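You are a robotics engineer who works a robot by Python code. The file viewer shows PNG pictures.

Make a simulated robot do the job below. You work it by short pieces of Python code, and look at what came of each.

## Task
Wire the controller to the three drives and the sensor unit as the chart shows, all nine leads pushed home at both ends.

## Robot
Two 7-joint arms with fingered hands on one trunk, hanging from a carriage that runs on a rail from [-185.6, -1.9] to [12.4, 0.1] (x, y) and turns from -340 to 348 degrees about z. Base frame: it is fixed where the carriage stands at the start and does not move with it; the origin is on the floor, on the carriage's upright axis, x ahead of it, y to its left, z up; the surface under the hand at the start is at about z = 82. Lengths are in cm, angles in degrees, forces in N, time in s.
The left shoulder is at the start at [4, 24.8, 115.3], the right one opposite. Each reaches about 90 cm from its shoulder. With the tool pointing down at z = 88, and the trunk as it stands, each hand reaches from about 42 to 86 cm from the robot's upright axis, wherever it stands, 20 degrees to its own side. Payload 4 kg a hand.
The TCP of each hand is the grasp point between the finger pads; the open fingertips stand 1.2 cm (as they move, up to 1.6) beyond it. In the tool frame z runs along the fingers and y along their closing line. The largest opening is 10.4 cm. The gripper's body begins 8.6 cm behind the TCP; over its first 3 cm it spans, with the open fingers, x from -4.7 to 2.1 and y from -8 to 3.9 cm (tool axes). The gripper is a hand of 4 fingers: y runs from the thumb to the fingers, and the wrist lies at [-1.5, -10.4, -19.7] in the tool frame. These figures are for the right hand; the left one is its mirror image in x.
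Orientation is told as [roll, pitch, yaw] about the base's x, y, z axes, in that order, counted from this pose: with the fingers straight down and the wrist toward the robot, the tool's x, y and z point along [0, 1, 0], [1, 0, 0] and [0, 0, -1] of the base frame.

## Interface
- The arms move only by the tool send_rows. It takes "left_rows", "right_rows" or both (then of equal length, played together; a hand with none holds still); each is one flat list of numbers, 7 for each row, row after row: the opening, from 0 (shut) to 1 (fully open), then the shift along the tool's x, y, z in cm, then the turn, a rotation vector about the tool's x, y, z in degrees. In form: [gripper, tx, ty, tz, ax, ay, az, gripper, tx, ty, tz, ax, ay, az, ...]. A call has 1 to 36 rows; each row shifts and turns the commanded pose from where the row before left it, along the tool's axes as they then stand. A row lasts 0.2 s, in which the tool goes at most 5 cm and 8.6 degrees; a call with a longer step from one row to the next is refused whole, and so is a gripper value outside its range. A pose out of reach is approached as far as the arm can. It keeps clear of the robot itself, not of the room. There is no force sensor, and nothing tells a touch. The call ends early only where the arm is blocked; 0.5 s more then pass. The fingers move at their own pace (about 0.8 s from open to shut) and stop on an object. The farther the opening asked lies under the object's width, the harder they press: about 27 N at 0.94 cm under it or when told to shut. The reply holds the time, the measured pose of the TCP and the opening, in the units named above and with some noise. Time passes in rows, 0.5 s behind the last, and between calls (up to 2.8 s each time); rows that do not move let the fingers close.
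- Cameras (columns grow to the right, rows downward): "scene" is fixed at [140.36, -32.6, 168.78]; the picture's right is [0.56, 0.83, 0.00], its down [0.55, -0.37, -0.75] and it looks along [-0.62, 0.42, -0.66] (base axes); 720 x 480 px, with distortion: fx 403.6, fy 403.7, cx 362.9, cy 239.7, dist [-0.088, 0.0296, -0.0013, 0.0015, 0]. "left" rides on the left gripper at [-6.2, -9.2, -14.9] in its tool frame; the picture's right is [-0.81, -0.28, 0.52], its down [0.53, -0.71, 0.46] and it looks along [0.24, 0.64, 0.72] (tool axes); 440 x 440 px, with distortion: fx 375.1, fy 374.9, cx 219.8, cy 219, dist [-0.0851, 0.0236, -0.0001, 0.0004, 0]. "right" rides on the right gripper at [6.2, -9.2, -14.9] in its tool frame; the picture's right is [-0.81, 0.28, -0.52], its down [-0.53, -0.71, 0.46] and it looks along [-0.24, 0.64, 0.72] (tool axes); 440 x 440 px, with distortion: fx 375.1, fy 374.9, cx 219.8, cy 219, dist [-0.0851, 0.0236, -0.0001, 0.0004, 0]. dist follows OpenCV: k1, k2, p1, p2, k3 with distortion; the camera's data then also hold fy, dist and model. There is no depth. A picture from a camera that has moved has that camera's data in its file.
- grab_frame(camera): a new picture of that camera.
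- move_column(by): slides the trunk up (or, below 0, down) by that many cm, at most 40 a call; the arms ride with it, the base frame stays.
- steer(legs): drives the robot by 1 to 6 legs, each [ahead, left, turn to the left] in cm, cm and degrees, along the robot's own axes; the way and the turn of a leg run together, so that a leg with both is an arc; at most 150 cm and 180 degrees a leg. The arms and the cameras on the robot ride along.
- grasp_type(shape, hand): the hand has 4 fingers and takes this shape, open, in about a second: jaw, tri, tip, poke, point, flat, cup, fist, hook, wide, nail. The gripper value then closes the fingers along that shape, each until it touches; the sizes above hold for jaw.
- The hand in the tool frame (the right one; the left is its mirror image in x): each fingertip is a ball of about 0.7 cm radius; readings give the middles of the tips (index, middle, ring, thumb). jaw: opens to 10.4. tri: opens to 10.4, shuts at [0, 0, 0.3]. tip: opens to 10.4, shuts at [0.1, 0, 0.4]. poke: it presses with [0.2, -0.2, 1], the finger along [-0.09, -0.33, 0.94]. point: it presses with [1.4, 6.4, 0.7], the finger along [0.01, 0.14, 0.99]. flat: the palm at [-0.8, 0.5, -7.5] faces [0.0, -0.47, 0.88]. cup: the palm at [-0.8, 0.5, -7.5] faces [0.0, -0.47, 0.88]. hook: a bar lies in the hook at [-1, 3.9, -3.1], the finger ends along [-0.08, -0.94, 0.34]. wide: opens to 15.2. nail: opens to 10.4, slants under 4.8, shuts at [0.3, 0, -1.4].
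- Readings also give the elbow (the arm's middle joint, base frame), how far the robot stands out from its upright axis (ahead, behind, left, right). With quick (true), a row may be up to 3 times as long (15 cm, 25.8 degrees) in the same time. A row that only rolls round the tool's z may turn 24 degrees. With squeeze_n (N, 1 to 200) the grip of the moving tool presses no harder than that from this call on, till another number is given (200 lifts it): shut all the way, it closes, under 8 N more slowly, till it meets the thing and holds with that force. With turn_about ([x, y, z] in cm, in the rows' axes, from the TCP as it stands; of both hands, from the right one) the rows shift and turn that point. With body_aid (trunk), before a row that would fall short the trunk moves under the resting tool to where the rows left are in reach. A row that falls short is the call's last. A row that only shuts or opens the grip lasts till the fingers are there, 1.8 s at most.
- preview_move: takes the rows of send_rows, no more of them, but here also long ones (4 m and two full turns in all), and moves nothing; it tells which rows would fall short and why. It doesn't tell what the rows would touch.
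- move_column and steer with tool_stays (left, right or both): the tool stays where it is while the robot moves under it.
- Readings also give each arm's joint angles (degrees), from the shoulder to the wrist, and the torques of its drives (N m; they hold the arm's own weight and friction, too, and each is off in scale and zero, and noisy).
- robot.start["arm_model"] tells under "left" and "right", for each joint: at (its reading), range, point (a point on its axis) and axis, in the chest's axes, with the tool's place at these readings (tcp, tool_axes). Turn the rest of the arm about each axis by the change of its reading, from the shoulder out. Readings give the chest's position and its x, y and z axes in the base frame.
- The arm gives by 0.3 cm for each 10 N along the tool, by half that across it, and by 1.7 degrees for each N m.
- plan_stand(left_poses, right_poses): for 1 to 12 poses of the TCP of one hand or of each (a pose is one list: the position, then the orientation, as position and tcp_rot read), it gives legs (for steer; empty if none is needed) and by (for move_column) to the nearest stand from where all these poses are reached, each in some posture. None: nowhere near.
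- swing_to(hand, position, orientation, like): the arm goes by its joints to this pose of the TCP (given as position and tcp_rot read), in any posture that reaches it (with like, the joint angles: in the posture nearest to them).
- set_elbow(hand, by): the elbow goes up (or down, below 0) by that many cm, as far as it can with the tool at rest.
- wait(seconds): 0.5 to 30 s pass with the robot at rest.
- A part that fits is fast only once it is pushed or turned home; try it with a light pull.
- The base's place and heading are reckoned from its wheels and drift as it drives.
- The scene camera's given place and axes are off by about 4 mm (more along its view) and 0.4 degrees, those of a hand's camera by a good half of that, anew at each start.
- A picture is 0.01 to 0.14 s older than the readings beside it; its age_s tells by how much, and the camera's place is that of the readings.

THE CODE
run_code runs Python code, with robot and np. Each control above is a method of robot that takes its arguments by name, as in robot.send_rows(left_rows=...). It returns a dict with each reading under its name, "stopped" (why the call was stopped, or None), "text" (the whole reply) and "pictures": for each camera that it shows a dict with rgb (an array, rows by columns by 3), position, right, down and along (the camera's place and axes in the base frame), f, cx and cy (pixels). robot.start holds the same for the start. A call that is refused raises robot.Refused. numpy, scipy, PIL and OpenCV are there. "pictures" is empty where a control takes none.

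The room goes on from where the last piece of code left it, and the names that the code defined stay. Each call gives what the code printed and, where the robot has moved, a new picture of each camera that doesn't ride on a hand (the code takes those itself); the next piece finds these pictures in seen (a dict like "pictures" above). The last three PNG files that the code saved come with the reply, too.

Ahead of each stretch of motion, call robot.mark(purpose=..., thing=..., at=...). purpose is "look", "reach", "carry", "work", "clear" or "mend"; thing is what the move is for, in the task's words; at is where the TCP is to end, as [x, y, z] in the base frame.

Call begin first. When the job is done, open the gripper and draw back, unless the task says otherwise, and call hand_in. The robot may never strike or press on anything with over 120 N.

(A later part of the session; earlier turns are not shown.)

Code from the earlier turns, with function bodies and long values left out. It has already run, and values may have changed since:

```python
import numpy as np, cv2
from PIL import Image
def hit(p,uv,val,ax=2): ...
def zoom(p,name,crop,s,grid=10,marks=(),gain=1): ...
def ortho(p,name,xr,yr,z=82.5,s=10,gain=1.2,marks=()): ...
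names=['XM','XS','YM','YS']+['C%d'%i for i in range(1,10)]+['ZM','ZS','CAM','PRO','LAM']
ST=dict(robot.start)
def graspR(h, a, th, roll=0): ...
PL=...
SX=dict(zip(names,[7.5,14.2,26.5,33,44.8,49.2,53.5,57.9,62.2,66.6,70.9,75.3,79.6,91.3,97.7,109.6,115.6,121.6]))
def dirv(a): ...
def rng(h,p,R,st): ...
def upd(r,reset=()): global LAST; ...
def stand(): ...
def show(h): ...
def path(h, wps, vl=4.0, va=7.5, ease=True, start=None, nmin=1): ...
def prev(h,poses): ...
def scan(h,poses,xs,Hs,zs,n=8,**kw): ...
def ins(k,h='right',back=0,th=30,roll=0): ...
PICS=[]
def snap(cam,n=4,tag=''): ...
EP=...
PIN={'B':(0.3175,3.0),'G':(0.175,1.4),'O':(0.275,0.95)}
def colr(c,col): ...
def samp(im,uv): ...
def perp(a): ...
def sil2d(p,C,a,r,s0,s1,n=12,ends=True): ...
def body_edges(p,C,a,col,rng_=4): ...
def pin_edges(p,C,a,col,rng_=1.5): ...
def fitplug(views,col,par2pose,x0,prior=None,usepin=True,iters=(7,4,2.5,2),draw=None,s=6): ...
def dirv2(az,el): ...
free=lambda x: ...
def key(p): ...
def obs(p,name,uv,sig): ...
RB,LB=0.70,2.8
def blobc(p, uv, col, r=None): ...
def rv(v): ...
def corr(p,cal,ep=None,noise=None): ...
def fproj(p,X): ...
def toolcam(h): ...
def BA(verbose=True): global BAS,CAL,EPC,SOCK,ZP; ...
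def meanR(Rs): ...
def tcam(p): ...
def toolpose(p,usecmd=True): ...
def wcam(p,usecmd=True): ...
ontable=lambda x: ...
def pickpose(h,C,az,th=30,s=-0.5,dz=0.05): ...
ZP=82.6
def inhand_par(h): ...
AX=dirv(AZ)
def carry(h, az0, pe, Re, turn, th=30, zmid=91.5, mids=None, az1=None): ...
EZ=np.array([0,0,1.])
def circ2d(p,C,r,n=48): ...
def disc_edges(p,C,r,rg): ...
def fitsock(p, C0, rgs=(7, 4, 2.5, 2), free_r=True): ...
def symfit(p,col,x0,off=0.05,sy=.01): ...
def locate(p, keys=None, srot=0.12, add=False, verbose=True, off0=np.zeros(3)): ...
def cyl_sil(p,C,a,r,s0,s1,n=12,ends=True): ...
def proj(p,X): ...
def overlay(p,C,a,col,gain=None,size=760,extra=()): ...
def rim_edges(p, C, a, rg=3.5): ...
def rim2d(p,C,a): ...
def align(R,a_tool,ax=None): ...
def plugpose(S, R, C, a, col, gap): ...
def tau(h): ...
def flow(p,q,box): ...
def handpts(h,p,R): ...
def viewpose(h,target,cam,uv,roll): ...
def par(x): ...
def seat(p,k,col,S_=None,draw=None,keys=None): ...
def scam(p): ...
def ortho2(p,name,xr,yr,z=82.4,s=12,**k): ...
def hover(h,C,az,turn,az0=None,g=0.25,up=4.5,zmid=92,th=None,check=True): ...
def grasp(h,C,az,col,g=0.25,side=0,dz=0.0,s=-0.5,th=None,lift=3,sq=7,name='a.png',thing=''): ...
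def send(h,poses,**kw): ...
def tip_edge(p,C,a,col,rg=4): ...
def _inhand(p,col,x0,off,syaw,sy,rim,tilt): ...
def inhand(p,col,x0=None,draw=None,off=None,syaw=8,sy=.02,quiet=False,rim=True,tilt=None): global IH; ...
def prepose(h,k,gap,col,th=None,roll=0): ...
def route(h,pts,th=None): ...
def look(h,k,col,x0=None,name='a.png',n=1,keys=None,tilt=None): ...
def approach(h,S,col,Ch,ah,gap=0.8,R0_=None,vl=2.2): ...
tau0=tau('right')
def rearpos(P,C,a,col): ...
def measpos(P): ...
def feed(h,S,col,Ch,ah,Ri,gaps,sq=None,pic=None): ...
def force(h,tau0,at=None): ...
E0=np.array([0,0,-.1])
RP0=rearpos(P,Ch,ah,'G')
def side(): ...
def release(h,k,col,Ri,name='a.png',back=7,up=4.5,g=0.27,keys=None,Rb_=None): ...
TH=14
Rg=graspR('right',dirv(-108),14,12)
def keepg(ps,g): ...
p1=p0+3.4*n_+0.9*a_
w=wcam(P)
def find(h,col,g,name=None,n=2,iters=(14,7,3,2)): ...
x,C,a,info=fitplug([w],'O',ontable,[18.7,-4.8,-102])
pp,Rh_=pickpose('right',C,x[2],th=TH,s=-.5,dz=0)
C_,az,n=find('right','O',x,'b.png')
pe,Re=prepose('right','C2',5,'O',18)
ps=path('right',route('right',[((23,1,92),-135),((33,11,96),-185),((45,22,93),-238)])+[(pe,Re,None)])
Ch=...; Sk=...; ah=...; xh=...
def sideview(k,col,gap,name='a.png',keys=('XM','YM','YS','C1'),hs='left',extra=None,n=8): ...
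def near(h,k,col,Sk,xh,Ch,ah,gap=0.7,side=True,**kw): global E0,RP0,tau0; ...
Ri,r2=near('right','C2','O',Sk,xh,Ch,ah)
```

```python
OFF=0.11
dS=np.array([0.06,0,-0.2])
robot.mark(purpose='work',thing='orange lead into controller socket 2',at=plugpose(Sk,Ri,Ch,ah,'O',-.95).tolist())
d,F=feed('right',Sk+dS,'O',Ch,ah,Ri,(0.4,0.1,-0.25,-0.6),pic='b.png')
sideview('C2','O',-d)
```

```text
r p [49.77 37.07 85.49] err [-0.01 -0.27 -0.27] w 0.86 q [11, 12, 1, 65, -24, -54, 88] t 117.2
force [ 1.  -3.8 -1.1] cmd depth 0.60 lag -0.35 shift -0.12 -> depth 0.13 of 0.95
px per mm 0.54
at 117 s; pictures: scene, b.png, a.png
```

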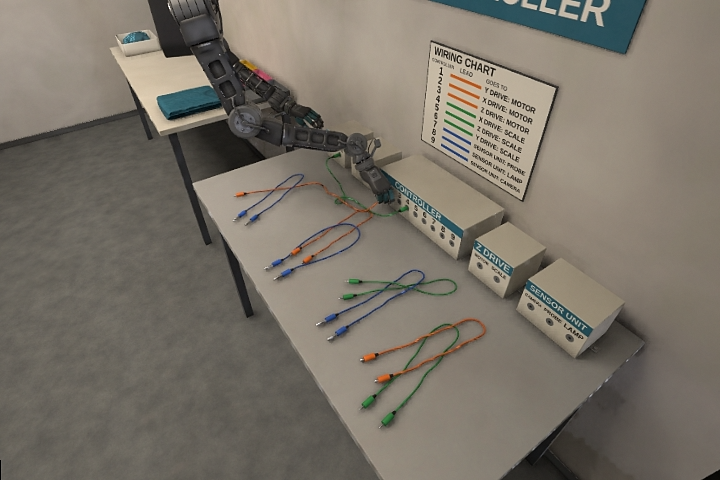

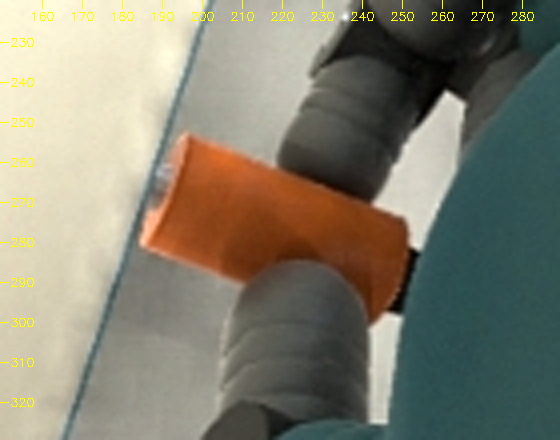

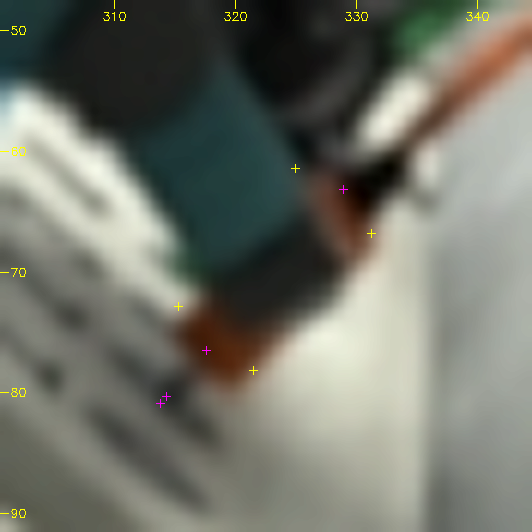

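```python
up=np.array([-0.03,0,0.1])
d,F=feed('right',Sk+dS+up,'O',Ch,ah,Ri,(-0.95,-1.3),sq=18)
if d>0.35:
    d,F=feed('right',Sk+dS+up*1.6,'O',Ch,ah,Ri,(-1.8,-2.3),pic='b.png')
sideview('C2','O',-min(d,.95))
```

```text
r p [49.93 37.39 85.48] err [ 0.19 -0.65 -0.38] w 0.75 q [12, 12, 1, 64, -24, -54, 88] t 118.0
force [ 1.8 -8.9 -1.4] cmd depth 1.30 lag -0.66 shift -0.20 -> depth 0.44 of 0.95
r p [49.72 38.21 85.45] err [ 0.01 -0.83 -0.47] w 0.73 q [13, 13, -2, 62, -24, -55, 90] t 118.8
force [  0.3 -10.4  -0.5] cmd depth 2.30 lag -0.84 shift -0.32 -> depth 1.14 of 0.95
px per mm 0.53
at 119 s; pictures: scene, b.png, a.png
```

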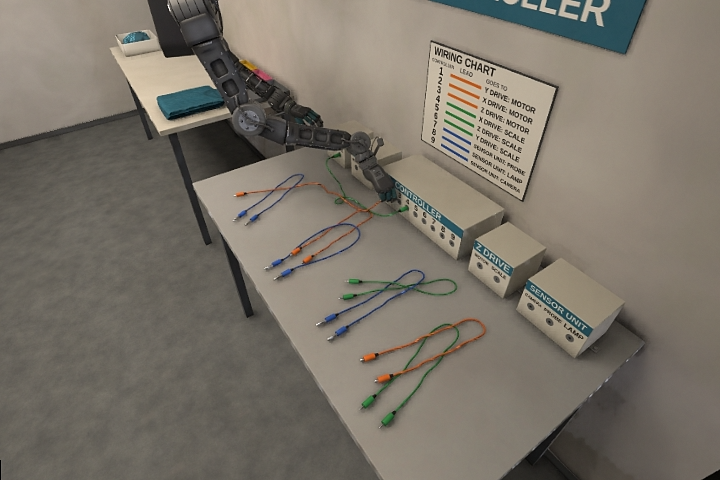

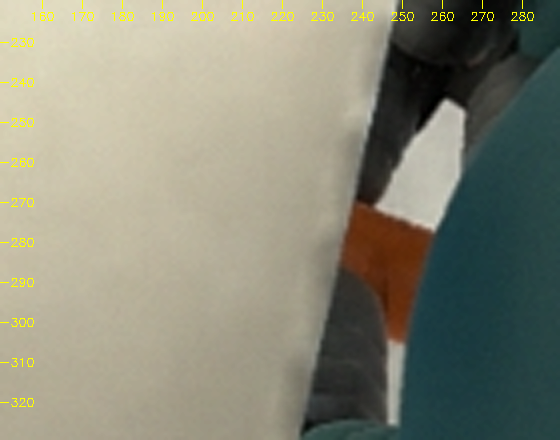

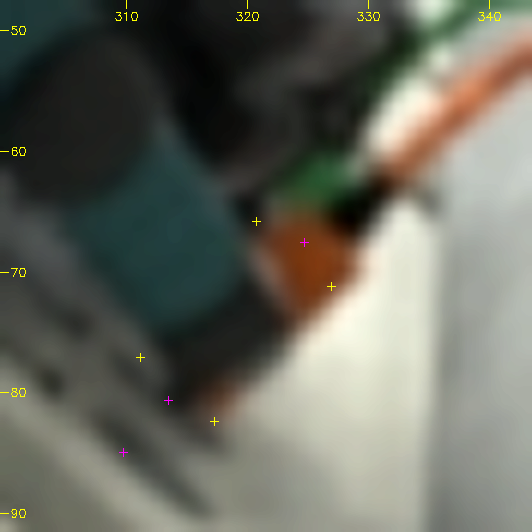

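```python
d,F=feed('right',Sk+dS+up*2.6,'O',Ch,ah,Ri,(-2.3,-3.0),sq=200);print(ST['right_fingertips'])
L=sideview('C2','O',-.95)
```

```text
r p [49.91 38.51 85.54] err [ 0.23 -1.23 -0.48] w 0.69 q [14, 12, -2, 61, -24, -55, 90] t 119.6
force [  2.1 -13.2  -2.6] cmd depth 3.00 lag -1.27 shift nan -> depth 1.73 of 0.95
[[0.4, 0.9, -1.39], [-0.78, -0.2, -5.88], [-2.48, -0.39, -6.45], [0.09, -1.25, -1.59]]
px per mm 0.53
at 120 s; pictures: scene, a.png
```

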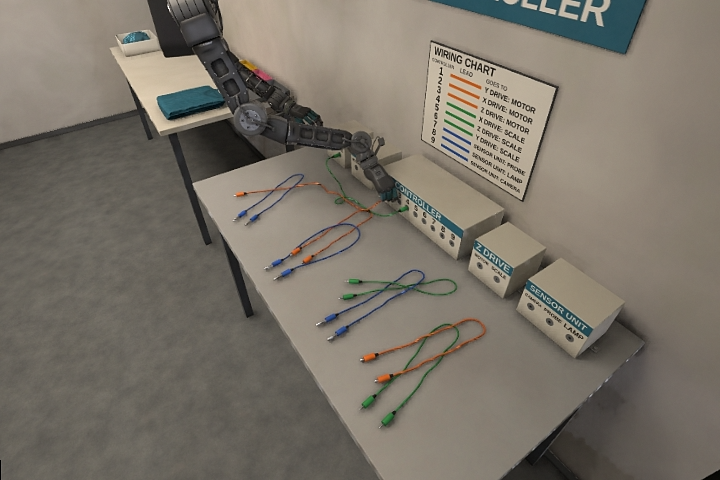

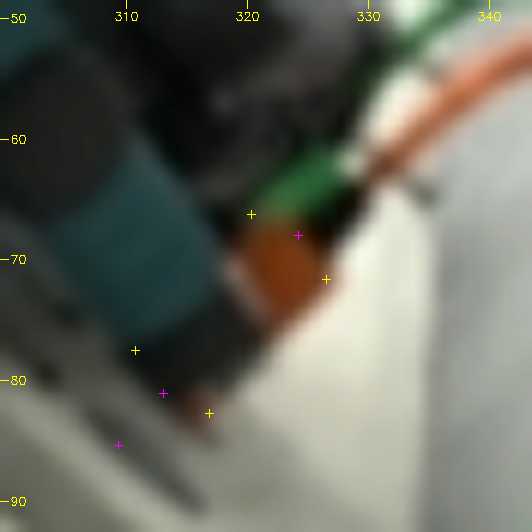

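```python
d,F=feed('right',Sk+dS+up,'O',Ch,ah,Ri,(-2.2,-1.55,-1.15))
P=release('right','C2','O',Ri)
S2=snap('scene',6);ortho2(S2,'b.png',(0,70),(-12,42),s=12)
```

```text
r p [49.64 38.2  85.79] err [-0.1   0.31 -0.07] w 0.63 q [12, 13, -1, 64, -24, -55, 89] t 120.6
force [ 1.6  5.1 -3.6] cmd depth 1.15 lag 0.30 shift -0.12 -> depth 1.33 of 0.95
r p [49.7  31.02 90.32] err [-0.04 -0.18 -0.04] w 2.79 q [-6, 18, 4, 88, -13, -54, 84] t 122.7
seat C2 gap 0.04 [ 0.11  7.   -0.06  0.04] n 44 mad 0.24 mean 0.01
at 123 s; pictures: scene, a.png, b.png
```

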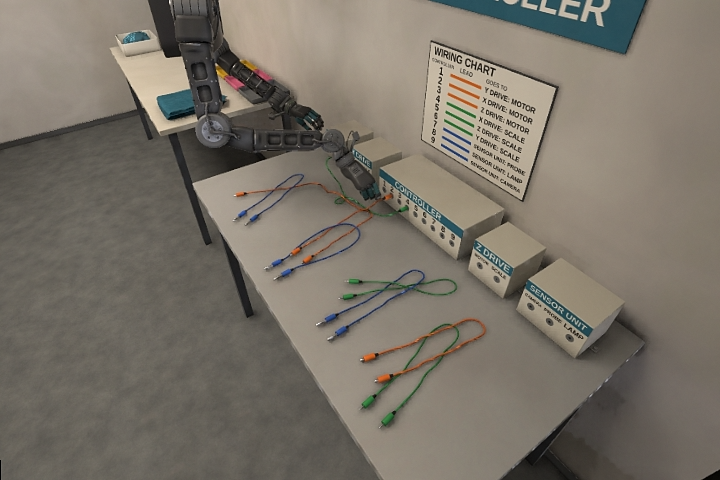

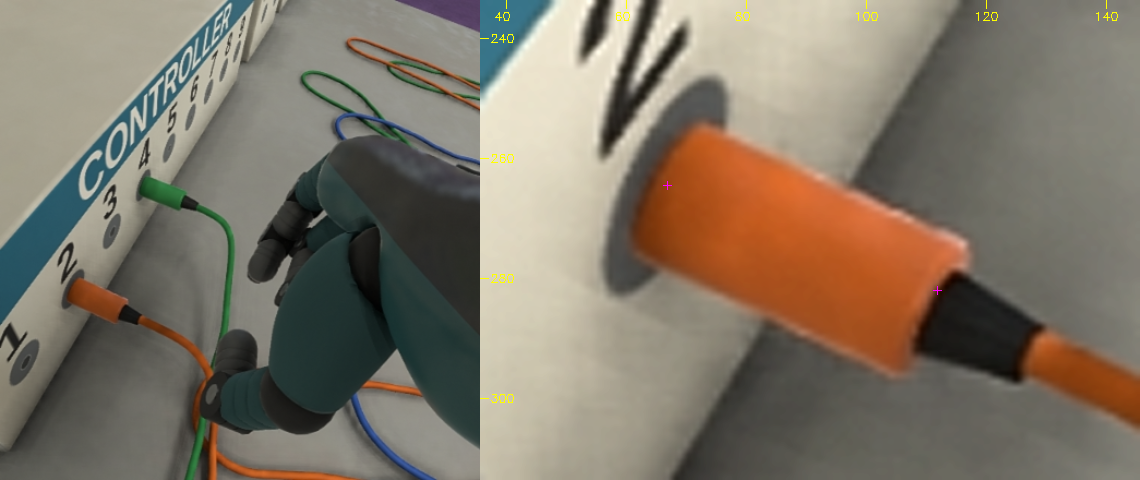

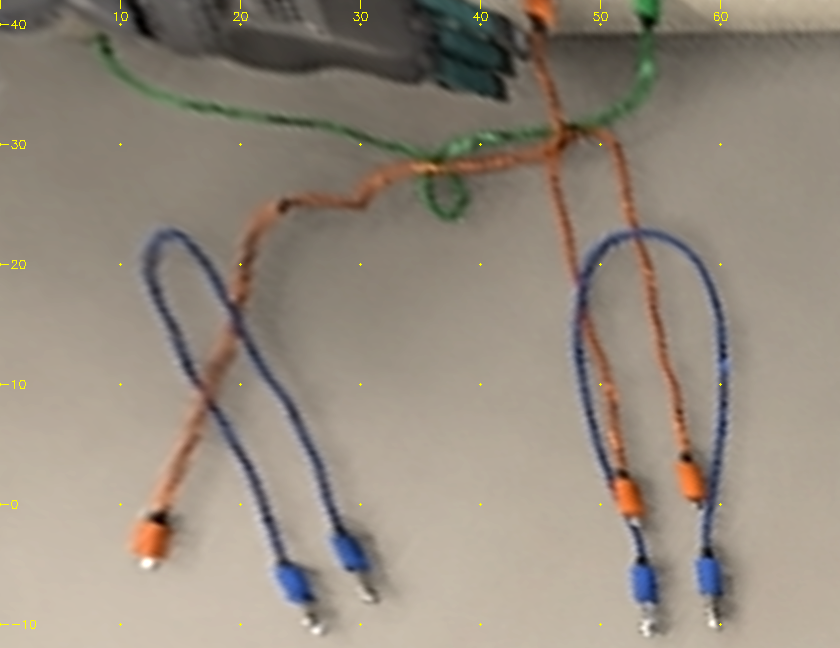

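```python
def sceneplug(S,col,g):
    sc=scam(S);uv=blobc(S,proj(sc,np.array([g[0],g[1],ZP])),col);X=hit(sc,uv,ZP);print('scene',X);return X
X=sceneplug(S2,'O',[12.7,-2.8])
robot.mark(purpose='reach',thing='orange lead, other plug',at=[X[0],X[1],81.3])
if hover('right',X,-108,+1,up=3.0,zmid=93):
    C_,az,n=find('right','O',[X[0],X[1],-108],'b.png')
    if n>=25 and np.linalg.norm(C_-X)<1 and abs(az+108)<15: xh,Ch,ah=grasp('right',C_,az,'O',dz=-0.03,s=-.72,thing='orange lead, other plug')
```

```text
scene [12.74 -2.99 82.56]
preview: 23 every row is in reach
r p [12.77 -2.78 84.01] err [-0.02 -0.16 -0.14] w 2.66 q [51, 58, -140, 109, -43, 1, 72] t 127.7
plug [  12.88   -2.82 -104.89] n 41 mad 0.13 mean -0.09
r p [12.96 -2.33 81.23] err [-0.   -0.09  0.11] w 2.74 q [46, 54, -135, 102, -43, 5, 70] t 128.7
down [ 0.29  1.99 -1.41  0.26 -2.07 -1.56] [ 5.36  4.32  0.88  1.41  0.02 -0.51 -0.16]
r p [12.95 -2.28 81.22] err [-0.01 -0.04  0.1 ] w 1.69 q [46, 54, -135, 102, -43, 5, 70] t 129.4
r p [12.94 -2.39 84.12] err [-0.02 -0.15  0.  ] w 0.86 q [54, 56, -143, 108, -42, 2, 72] t 131.0
inhand [ 0.94 -0.29 -0.96 11.93 -1.22 -0.3   0.83] face 3.6 sd 0.8 n 55 rim 0 tip 1 mad 0.09 alts [(np.float64(3.6), np.float64(0.35)), (np.float64(3.5), np.float64(0.35)), (np.float64(3.5), np.float64(0.36))] pin [ 3.24 -0.34 -0.48] sep 2.44 d 0.30
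at 131 s; pictures: scene, b.png, a.png
```

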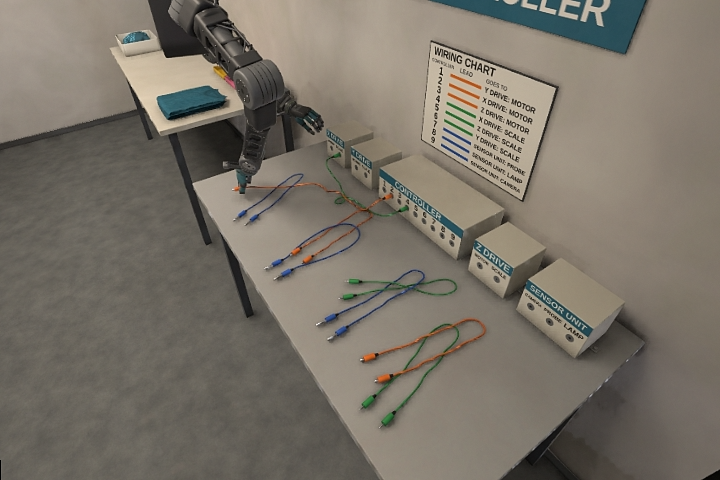

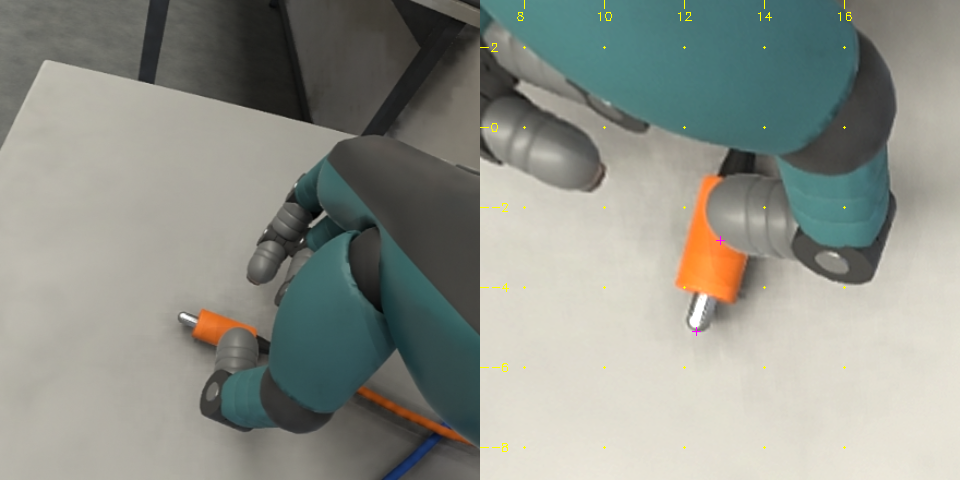

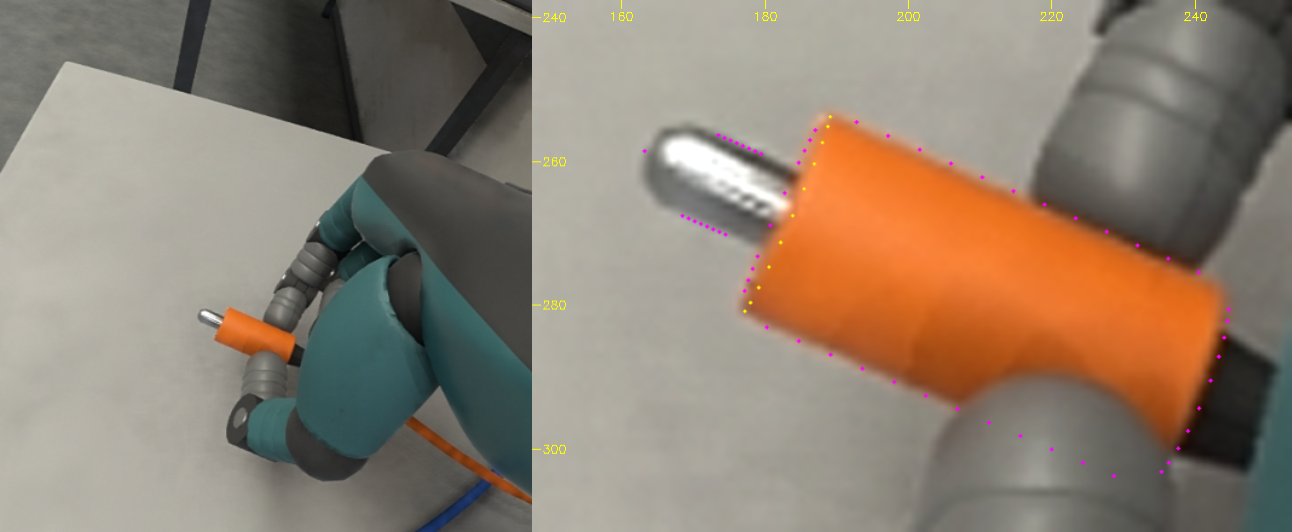

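```python
pe,Re=prepose('right','XM',5,'O',18)
ps=path('right',route('right',[((12,2,88),-135),((10,12,90),-185),((9,23,89),-238)])+[(pe,Re,None)])
if prev('right',ps):
    robot.mark(purpose='carry',thing='orange lead to X DRIVE MOTOR',at=pe.tolist())
    send('right',ps,squeeze_n=10)
    (xh,Ch,ah),Sk=look('right','XM','O',xh)
```

```text
preview: 23 every row is in reach
r p [ 8.89 31.69 85.71] err [-0.05  0.18 -0.16] w 0.71 q [10, 15, -69, 87, -22, -95, 144] t 136.1
inhand [ 0.94 -0.22 -0.83 13.17 -2.31 -0.4   0.55] face 3.0 sd 0.4 n 53 rim 1 tip 1 mad 0.19 alts [(np.float64(3.0), np.float64(1.02)), (np.float64(3.1), np.float64(1.05)), (np.float64(3.1), np.float64(1.06))] pin [ 3.23 -0.31 -0.3 ] sep 2.26 d 0.41
locate {'XM': (1.137, 48), 'YM': (1.127, 48), 'YS': (1.141, 48)} off [-0.   -0.21  0.04] +- [0.02 0.04 0.05] rot [ 0.    0.   -0.03] cost 1.2
XM [ 8.86 39.01 86.79]
at 136 s; pictures: scene, a.png
```

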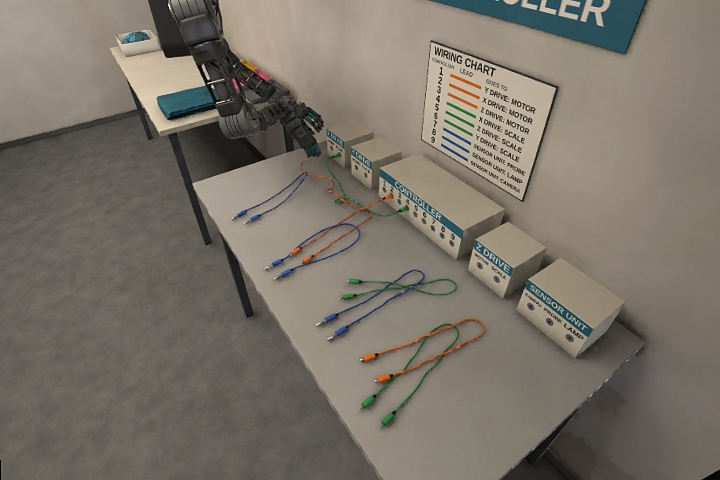

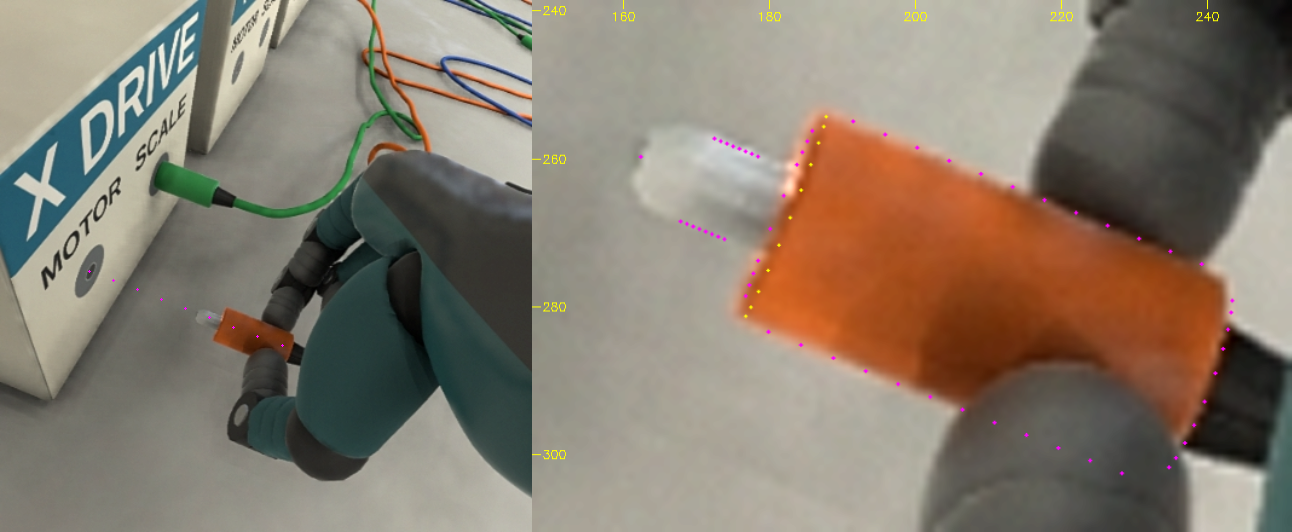

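```python
Ri,r2=near('right','XM','O',Sk,xh,Ch,ah,keys=('XM',))
```

```text
r p [ 9.11 35.22 85.65] err [ 0.02 -0.01 -0.11] w 0.79 q [14, 9, -65, 79, -18, -96, 139] t 137.2
inhand [ 0.96 -0.29 -0.97 13.66 -2.19 -0.47  0.73] face 2.5 sd 0.3 n 51 rim 1 tip 0 mad 0.13 alts [(np.float64(2.5), np.float64(0.93)), (np.float64(2.5), np.float64(1.09)), (np.float64(3.7), np.float64(1.07))] pin [ 3.24 -0.38 -0.41] sep 2.41 d 0.30
err look [-0.06  0.08 -0.14] near [ 0.05 -0.09 -0.11] pin moved (base) [-0.07 -0.01  0.12]
px per mm 1.21
at 137 s; pictures: scene, a.png
```

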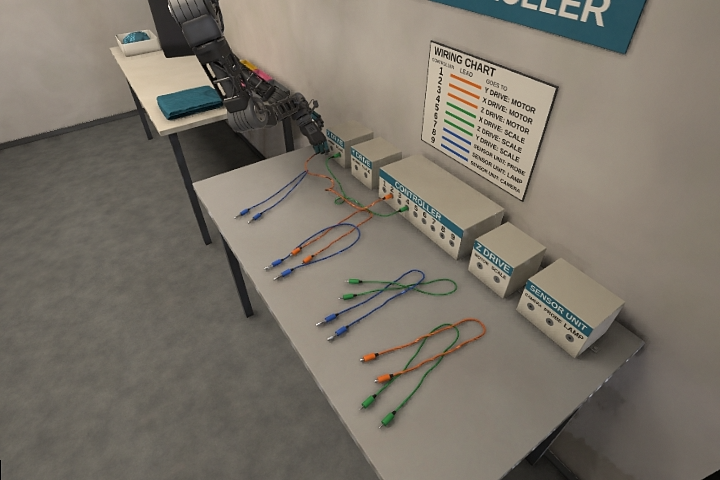

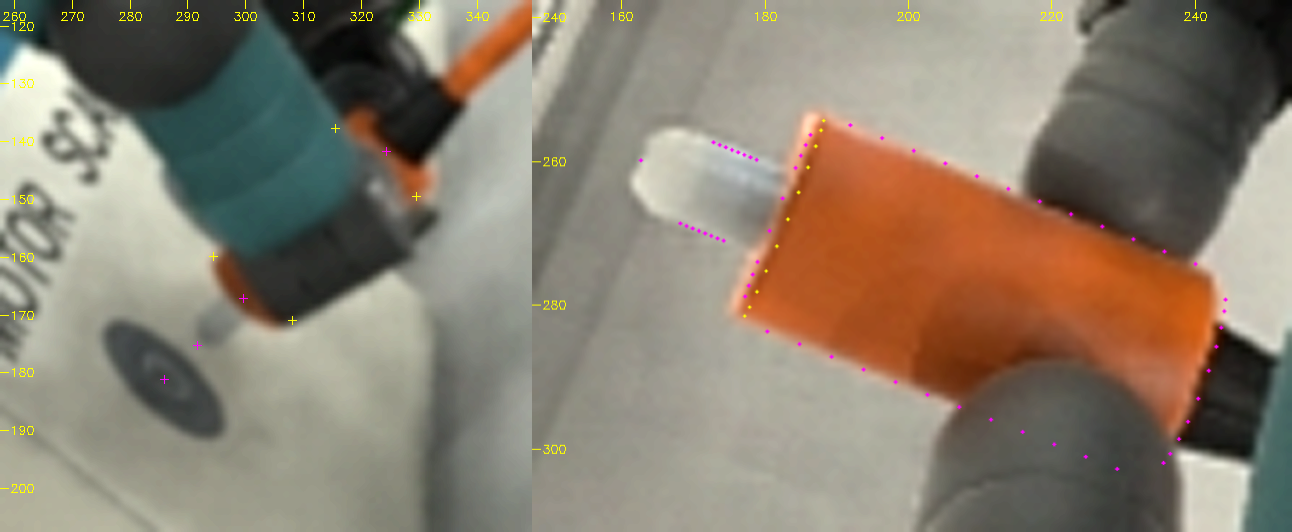

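```python
robot.mark(purpose='work',thing='orange lead into X DRIVE MOTOR',at=plugpose(Sk,Ri,Ch,ah,'O',-.95).tolist())
d,F=feed('right',Sk,'O',Ch,ah,Ri,(0.35,0.0,-0.4,-0.8))
if d>0.15:
    d,F=feed('right',Sk+[0,0,.2],'O',Ch,ah,Ri,(-1.3,-2.0,-2.7),sq=200)
L=sideview('XM','O',-.95,keys=('XM','YM','YS'))
```

```text
r p [ 9.13 36.45 85.51] err [ 0.06 -0.28 -0.25] w 0.77 q [16, 7, -64, 76, -17, -95, 138] t 138.4
force [ 0.2 -3.1 -0.9] cmd depth 0.80 lag -0.34 shift -0.18 -> depth 0.28 of 0.95
r p [ 9.   37.51 85.75] err [-0.05 -1.12 -0.21] w 0.42 q [17, 5, -64, 73, -17, -95, 138] t 139.6
force [ -0.7 -19.1   2.5] cmd depth 2.70 lag -1.18 shift -0.52 -> depth 1.00 of 0.95
no sockets
px per mm 1.21
at 140 s; pictures: scene, a.png
```

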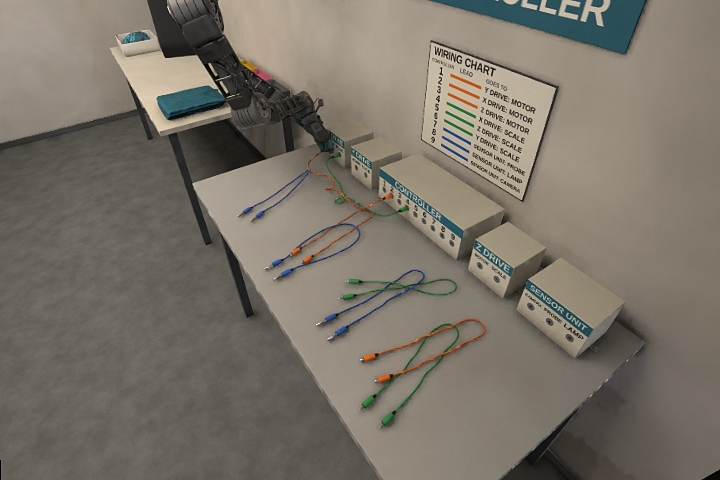

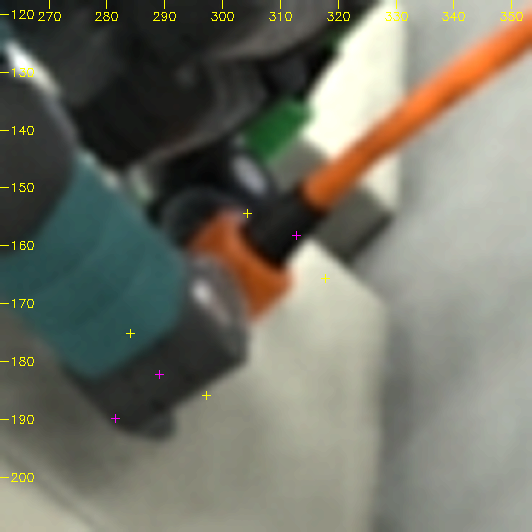

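```python
d,F=feed('right',Sk+[0,0,.05],'O',Ch,ah,Ri,(-1.9,-1.2,-0.8))
P=release('right','XM','O',Ri)
S2=snap('scene',6);ortho2(S2,'b.png',(0,95),(-12,42),s=11)
```

```text
r p [ 9.17 37.25 85.74] err [ 0.1   0.52 -0.07] w 0.28 q [16, 7, -65, 75, -17, -95, 138] t 140.5
force [-1.4  6.4 -1.1] cmd depth 0.80 lag 0.42 shift -0.22 -> depth 1.00 of 0.95
r p [ 9.11 30.23 90.36] err [ 0.04 -0.02  0.05] w 2.88 q [8, 19, -68, 98, -23, -100, 143] t 142.6
seat XM gap 0.05 [ 3.18  9.37 -0.14  0.07] n 44 mad 0.23 mean 0.03
at 143 s; pictures: scene, a.png, b.png
```

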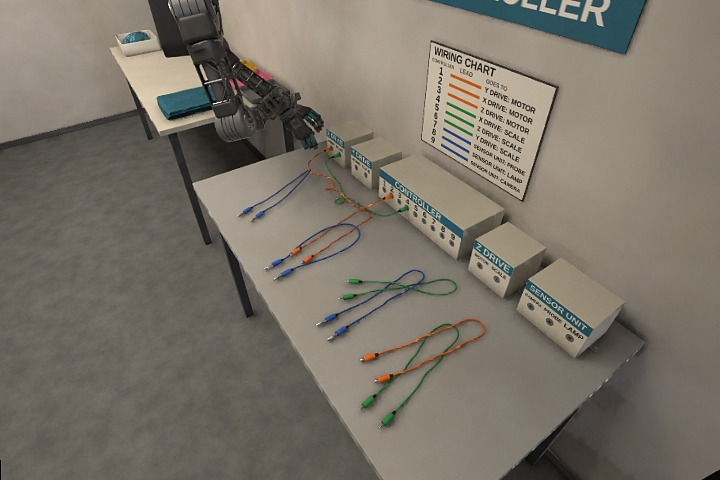

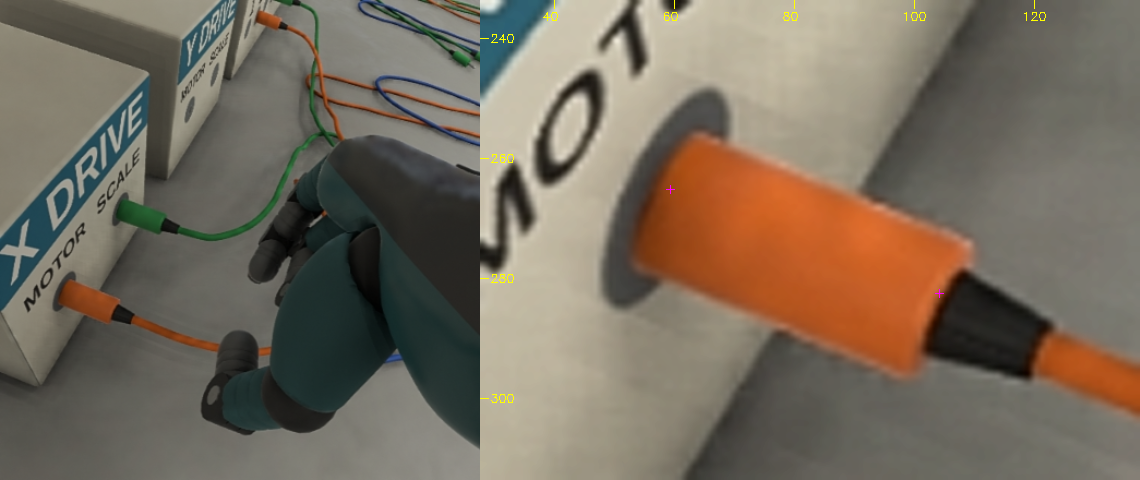

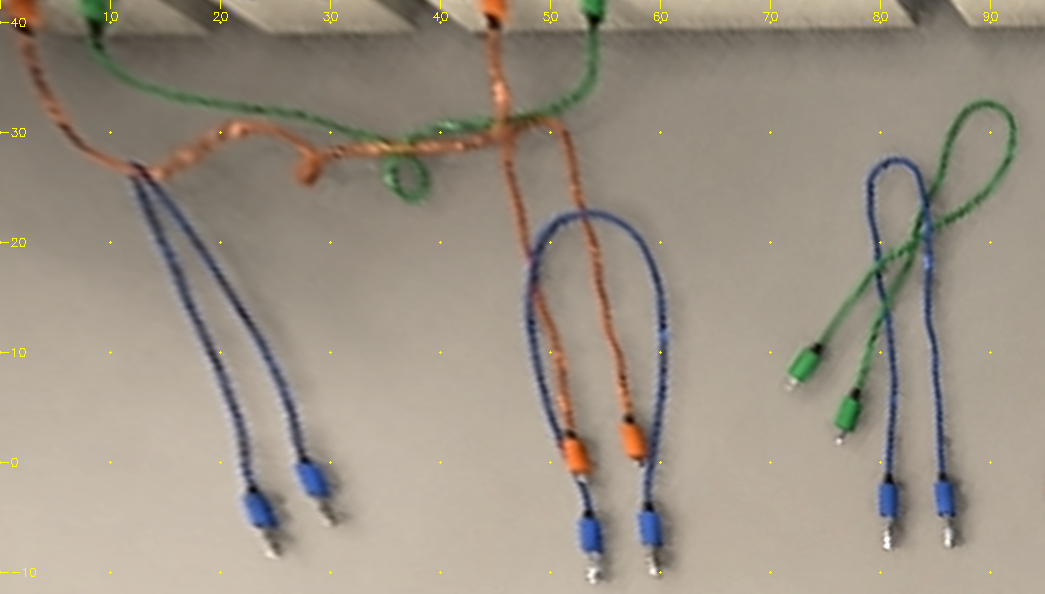

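```python
for k,g in dict(GB1=(73.2,8.8),GB2=(77,4.5),BA2=(28.5,-1.5),BA1=(23.6,-4.2),BB1=(53.6,-6.6),BB2=(59,-6),OB1=(52.3,.7),OB2=(57.5,2.2),BC1=(80.7,-3.3),BC2=(85.9,-3.2)).items():
    X=sceneplug(S2,k[0],g);PL[k]=(X[0],X[1],PL[k][2])
for k in names: SX[k]=SOCK[k][0]
def pk(k,h='right',dz=0,th=14): v=PL[k];return (np.array([v[0],v[1],81.2+dz]),graspR(h,dirv(v[2]),th))
def ins(k,h='right',back=0,th=14,roll=0): return (np.array([SX[k],38-back,85.7]),graspR(h,[0,1,0],th,roll))
ps=[pk('GB1'),pk('GB2',dz=4),pk('BA2'),pk('BA2',dz=5),pk('BC1',dz=4),pk('BB1',dz=4),ins('YS'),ins('C6'),ins('C9')]
scan('right',ps,[12.4],[50,60,70,80,90,100],[120,125,130,135,140,146],hi=100)
print(stand(),ST['robot x, y, heading'])
```

```text
scene [73.15  8.75 82.56]
scene [77.11  4.37 82.56]
scene [28.51 -1.53 82.56]
scene [23.69 -4.41 82.56]
scene [53.77 -6.64 82.56]
scene [59.16 -5.95 82.56]
scene [52.4   0.52 82.56]
scene [57.63  1.88 82.56]
scene [80.78 -3.48 82.56]
scene [85.89 -3.29 82.56]
22.0 (12.4, 60, 140, array([39., 30., 33., 24., 22., 40., 22., 48., 49.]))
18.1 (12.4, 50, 135, array([38., 25., 28., 19., 18., 36., 18., 47., 44.]))
17.9 (12.4, 70, 140, array([42., 33., 30., 20., 25., 18., 22., 45., 60.]))
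14.7 (12.4, 60, 135, array([41., 30., 24., 15., 23., 31., 18., 43., 59.]))
12.6 (12.4, 80, 140, array([42., 35., 28., 18., 24., 13., 22., 45., 59.]))
11.2 (12.4, 50, 130, array([38., 25., 19., 11., 17., 29., 16., 44., 51.]))
11.1 (12.4, 70, 135, array([42., 33., 20., 11., 25., 13., 18., 41., 56.]))
10.3 (12.4, 100, 140, array([25., 18., 26., 16., 13., 10., 23., 38., 44.]))
(-9.97, -0.16, np.float64(70.46334506187162), 146.15) [-10.17, 0.17, 70.6]
at 143 s; pictures: none, as the robot has not moved
```

```python
robot.mark(purpose='reach',thing='green lead (middle), first plug',at=[73.4,9,81.3])
if hover('right',[73.15-22.4,8.75-.2],-128,+1,up=11.5,zmid=95):
    H=np.radians(stand()[2]-0.58)
    r=upd(robot.steer(legs=[[23*np.cos(H),-23*np.sin(H),0]],tool_stays='left'),['left','right']);EP+=1
    print([l for l in r['text'].split('\n') if not l.startswith(('left_','right_'))]);show('left');show('right')
    if not r['stopped']:
        r=upd(robot.move_column(by=-8,tool_stays='left'),['left','right']);show('left');show('right');print(stand())
        C_,az,n=find('right','G',[73.15,8.75,-128],'b.png')
```

```text
preview: 20 every row is in reach
r p [50.88  8.65 92.55] err [-0.04 -0.23 -0.1 ] w 2.65 q [-2, 70, -32, 64, -56, 71, 75] t 148.1
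['time: 153.2', 'trunk travel left (down, up): [-58.3, 18.0]', 'robot x, y, heading: [11.83, 0.1, 70.4]', 'stands out: [36.7, 12.4, 56.4, 72.8]', 'chest position: [12.0, 0.02, 146.05]', 'chest axes: [[0.3344, 0.9424, -0.0001], [-0.9424, 0.3344, 0.0001], [0.0001, 0.0, 1.0]]']
left p [-5.81 39.39 88.66] rot [20.6, -35.1, 6.1] w 4.09 q [-29.5, 49.3, -20.7, 85.7, -10.5, 41.6, 16.0] elbow [-35.31, 12.35, 125.58] t 153.2
right p [72.94  9.06 92.5 ] rot [13.9, 0.1, 141.9] w 2.65 q [-1.6, 69.8, -31.8, 63.8, -56.6, 70.8, 75.0] elbow [65.85, -12.42, 133.15] t 153.2
left p [-5.79 39.39 88.66] rot [20.6, -35.1, 6.2] w 4.09 q [-43.7, 58.4, -9.2, 103.2, -4.5, 34.5, 16.6] elbow [-39.18, 12.14, 123.58] t 155.0
right p [73.07  9.03 84.6 ] rot [14.0, 0.2, 141.9] w 2.65 q [-1.4, 69.7, -32.0, 63.7, -56.5, 70.9, 75.0] elbow [65.79, -12.16, 125.21] t 155.0
(12.08, 0.02, np.float64(70.46334506187162), 138.29)
plug [  73.02    9.   -127.72] n 41 mad 0.22 mean -0.11
at 155 s; pictures: scene, b.png
```

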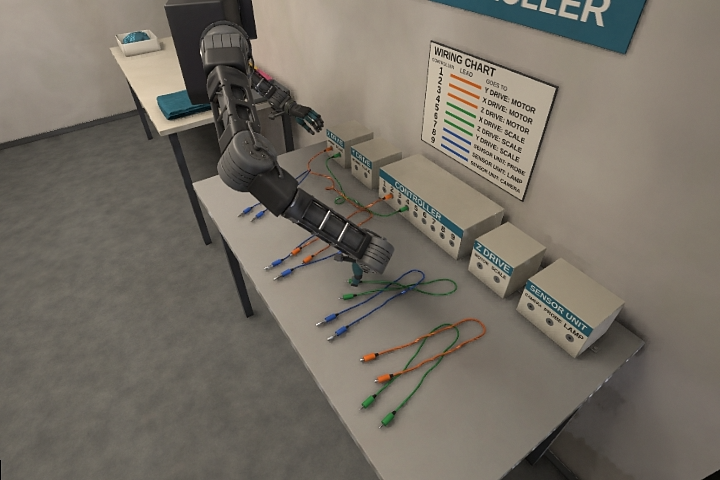

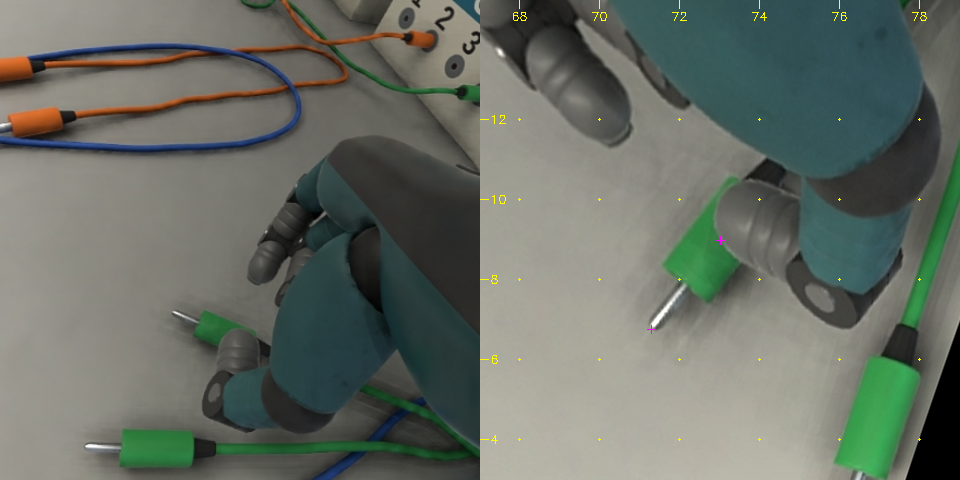

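```python
robot.mark(purpose='reach',thing='green lead (middle), first plug',at=[73.4,9.4,81.2])
xh,Ch,ah=grasp('right',C_,az,'G',dz=-0.03,s=-.7,thing='green lead (middle), first plug',name='b.png')
pe,Re=prepose('right','C6',5,'G',18)
ps=path('right',route('right',[((71,12,89),-160),((68,18,91),-205),((66.5,25,89),-245)])+[(pe,Re,None)])
if IH['n']>35 and prev('right',ps):
    robot.mark(purpose='carry',thing='green lead to controller socket 6',at=pe.tolist())
    send('right',ps,squeeze_n=10)
    (xh,Ch,ah),Sk=look('right','C6','G',xh)
```

```text
r p [73.47  9.43 81.31] err [ 0.16 -0.05  0.19] w 2.68 q [5, 62, -34, 54, -61, 74, 72] t 156.2
down [ 0.2   1.93 -1.38  0.28 -2.1  -1.64] [ 4.83 12.94  4.47 -0.05  0.14 -0.68 -0.19]
r p [73.47  9.44 81.35] err [ 0.16 -0.04  0.23] w 1.76 q [5, 63, -34, 54, -61, 73, 72] t 156.9
r p [73.22  9.31 83.95] err [-0.09 -0.17 -0.17] w 0.94 q [1, 68, -33, 61, -58, 72, 74] t 158.4
inhand [ 1.03 -0.26 -0.93 10.86 -1.93 -0.35  0.7 ] face 4.5 sd 0.8 n 55 rim 0 tip 1 mad 0.06 alts [(np.float64(4.5), np.float64(0.57)), (np.float64(3.3), np.float64(0.78)), (np.float64(3.2), np.float64(0.79))] pin [ 3.78 -0.35 -0.4 ] sep 2.39 d 0.33
preview: 20 every row is in reach
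r p [66.95 31.48 85.9 ] err [-0.1  -0.14  0.03] w 0.71 q [54, 63, -102, 99, 16, -65, 150] t 164.9
inhand [ 1.1  -0.23 -0.94 10.41 -0.67 -0.57  1.05] face 4.0 sd 0.4 n 51 rim 1 tip 1 mad 0.24 alts [(np.float64(4.0), np.float64(1.27)), (np.float64(2.0), np.float64(1.26)), (np.float64(2.3), np.float64(1.36))] pin [ 3.86 -0.27 -0.43] sep 2.37 d 0.29
locate {'C5': (1.096, 25), 'C6': (1.099, 48), 'C7': (1.098, 48), 'C8': (1.095, 48), 'C9': (1.093, 48), 'ZM': (1.094, 48)} off [0.03 0.03 0.13] +- [0.02 0.04 0.05] rot [-0.   -0.09 -0.05] cost 3.1
C6 [66.98 39.82 86.86]
at 165 s; pictures: scene, b.png, a.png
```

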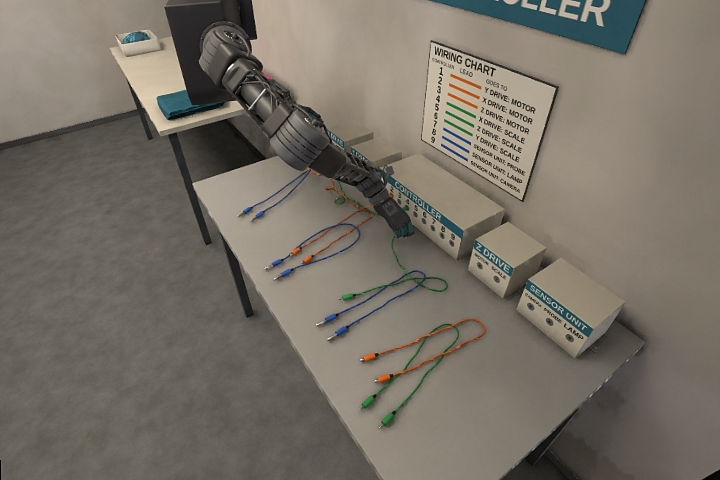

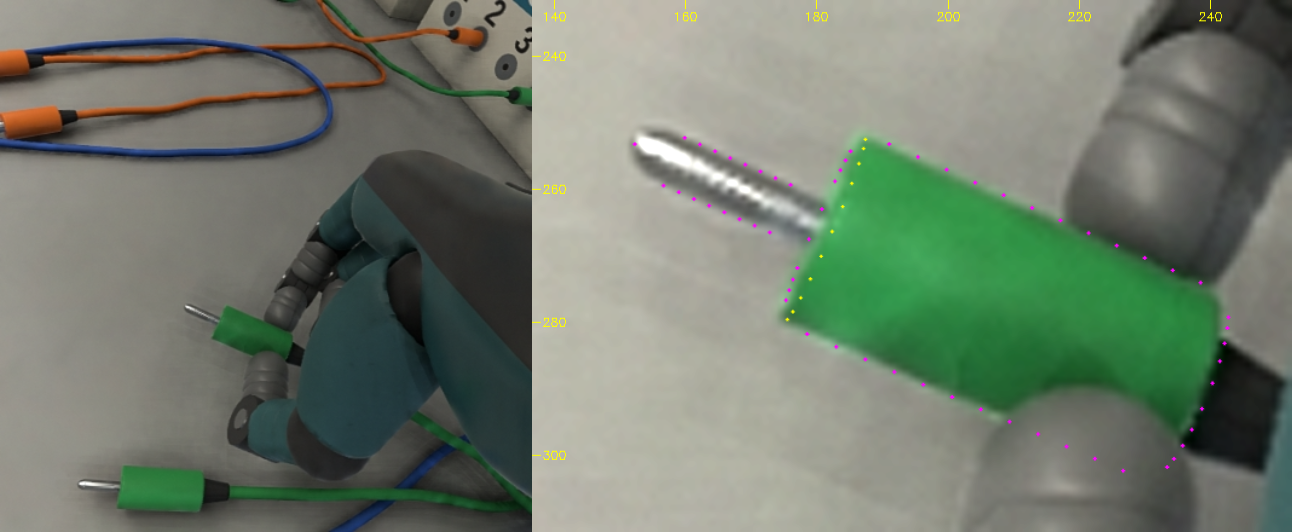

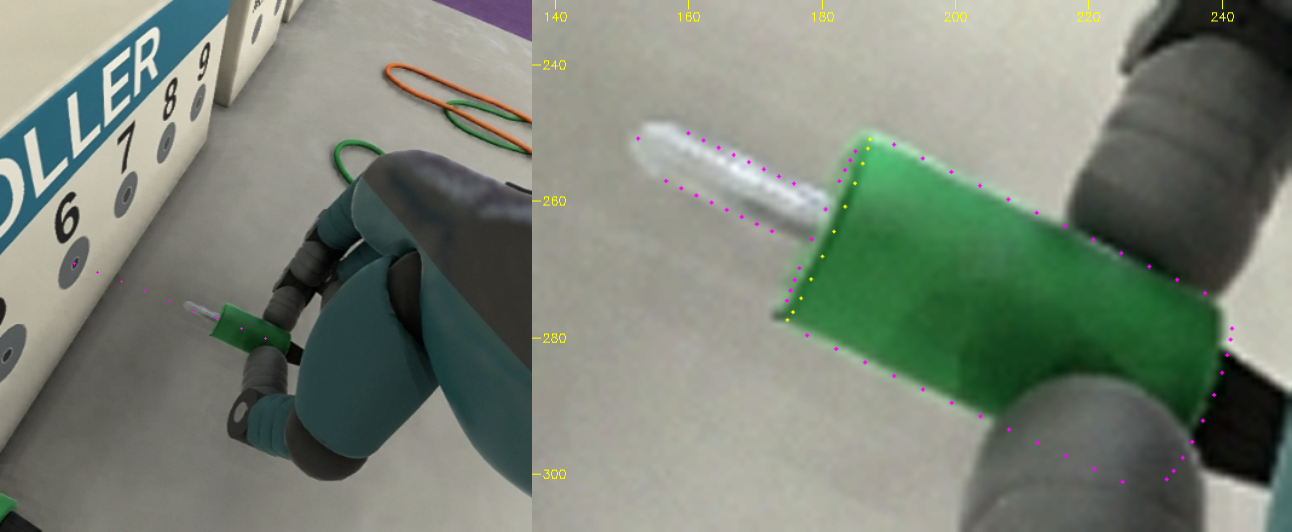

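```python
Ri,r2=near('right','C6','G',Sk,xh,Ch,ah,keys=('YM','YS','C1'))
```

```text
r p [67.08 35.32 85.75] err [-0.16 -0.08  0.01] w 0.72 q [59, 55, -102, 91, 27, -69, 139] t 166.1
inhand [ 1.08 -0.22 -0.91 10.75 -0.1  -0.53  1.4 ] face 3.5 sd 0.4 n 49 rim 1 tip 1 mad 0.19 alts [(np.float64(3.5), np.float64(1.2)), (np.float64(1.0), np.float64(1.45)), (np.float64(1.0), np.float64(1.6))] pin [ 3.83 -0.23 -0.39] sep 2.37 d 0.32
err look [-0.1  -0.16  0.05] near [-0.22 -0.13  0.05] pin moved (base) [ 0.04 -0.02 -0.05]
px per mm 0.43
at 166 s; pictures: scene, a.png
```

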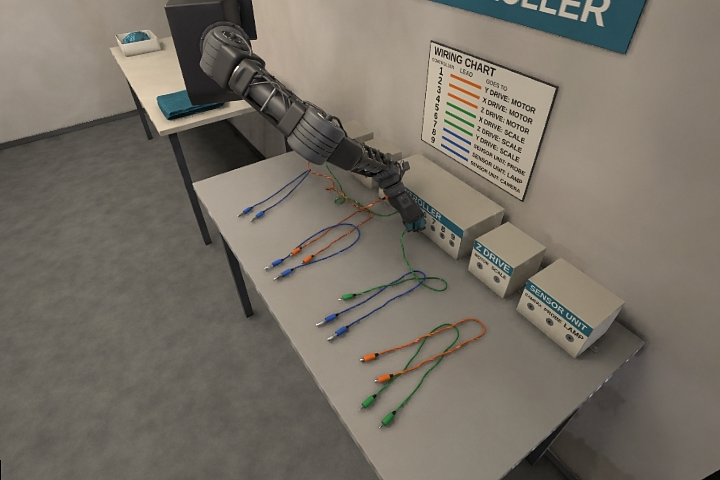

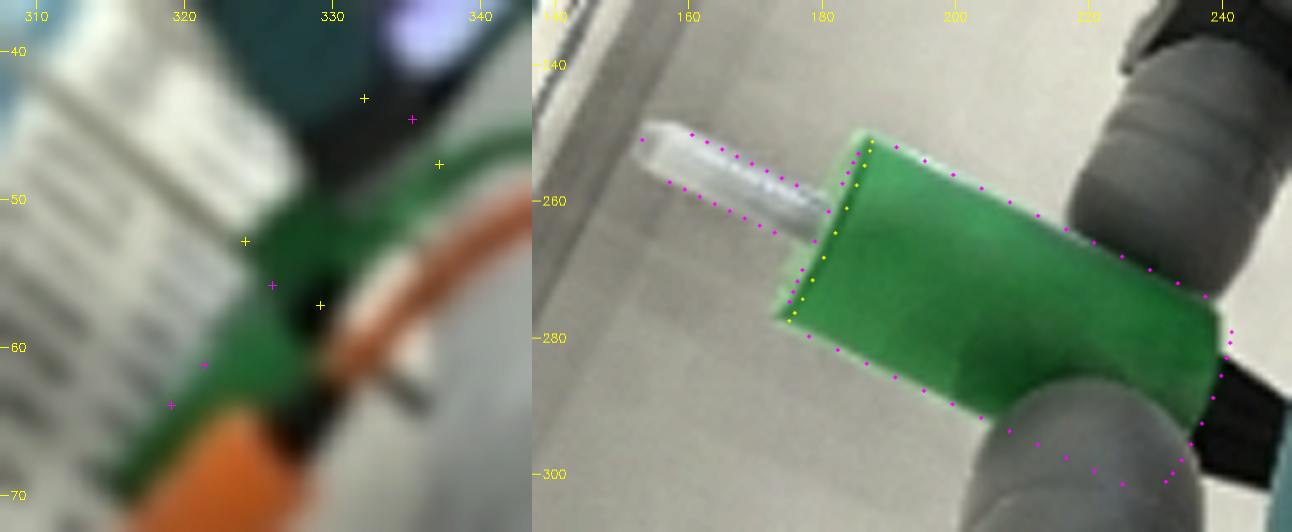

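```python
import inspect
robot.mark(purpose='work',thing='green lead 6, plug into controller socket 6',at=plugpose(Sk,Ri,Ch,ah,'G',-1.4).tolist())
Sk=Sk+[0.04,0,0]
d,F=feed('right',Sk,'G',Ch,ah,Ri,(0.35,0.05,-0.25,-0.6),pic='a.png')
```

```text
r p [67.23 36.52 85.8 ] err [-0.04 -0.18  0.06] w 0.71 q [59, 53, -102, 88, 28, -68, 138] t 167.7
force [ 0.1 -3.2 -0.7] cmd depth 0.60 lag -0.12 shift -0.09 -> depth 0.39 of 1.40
at 168 s; pictures: scene, a.png
```

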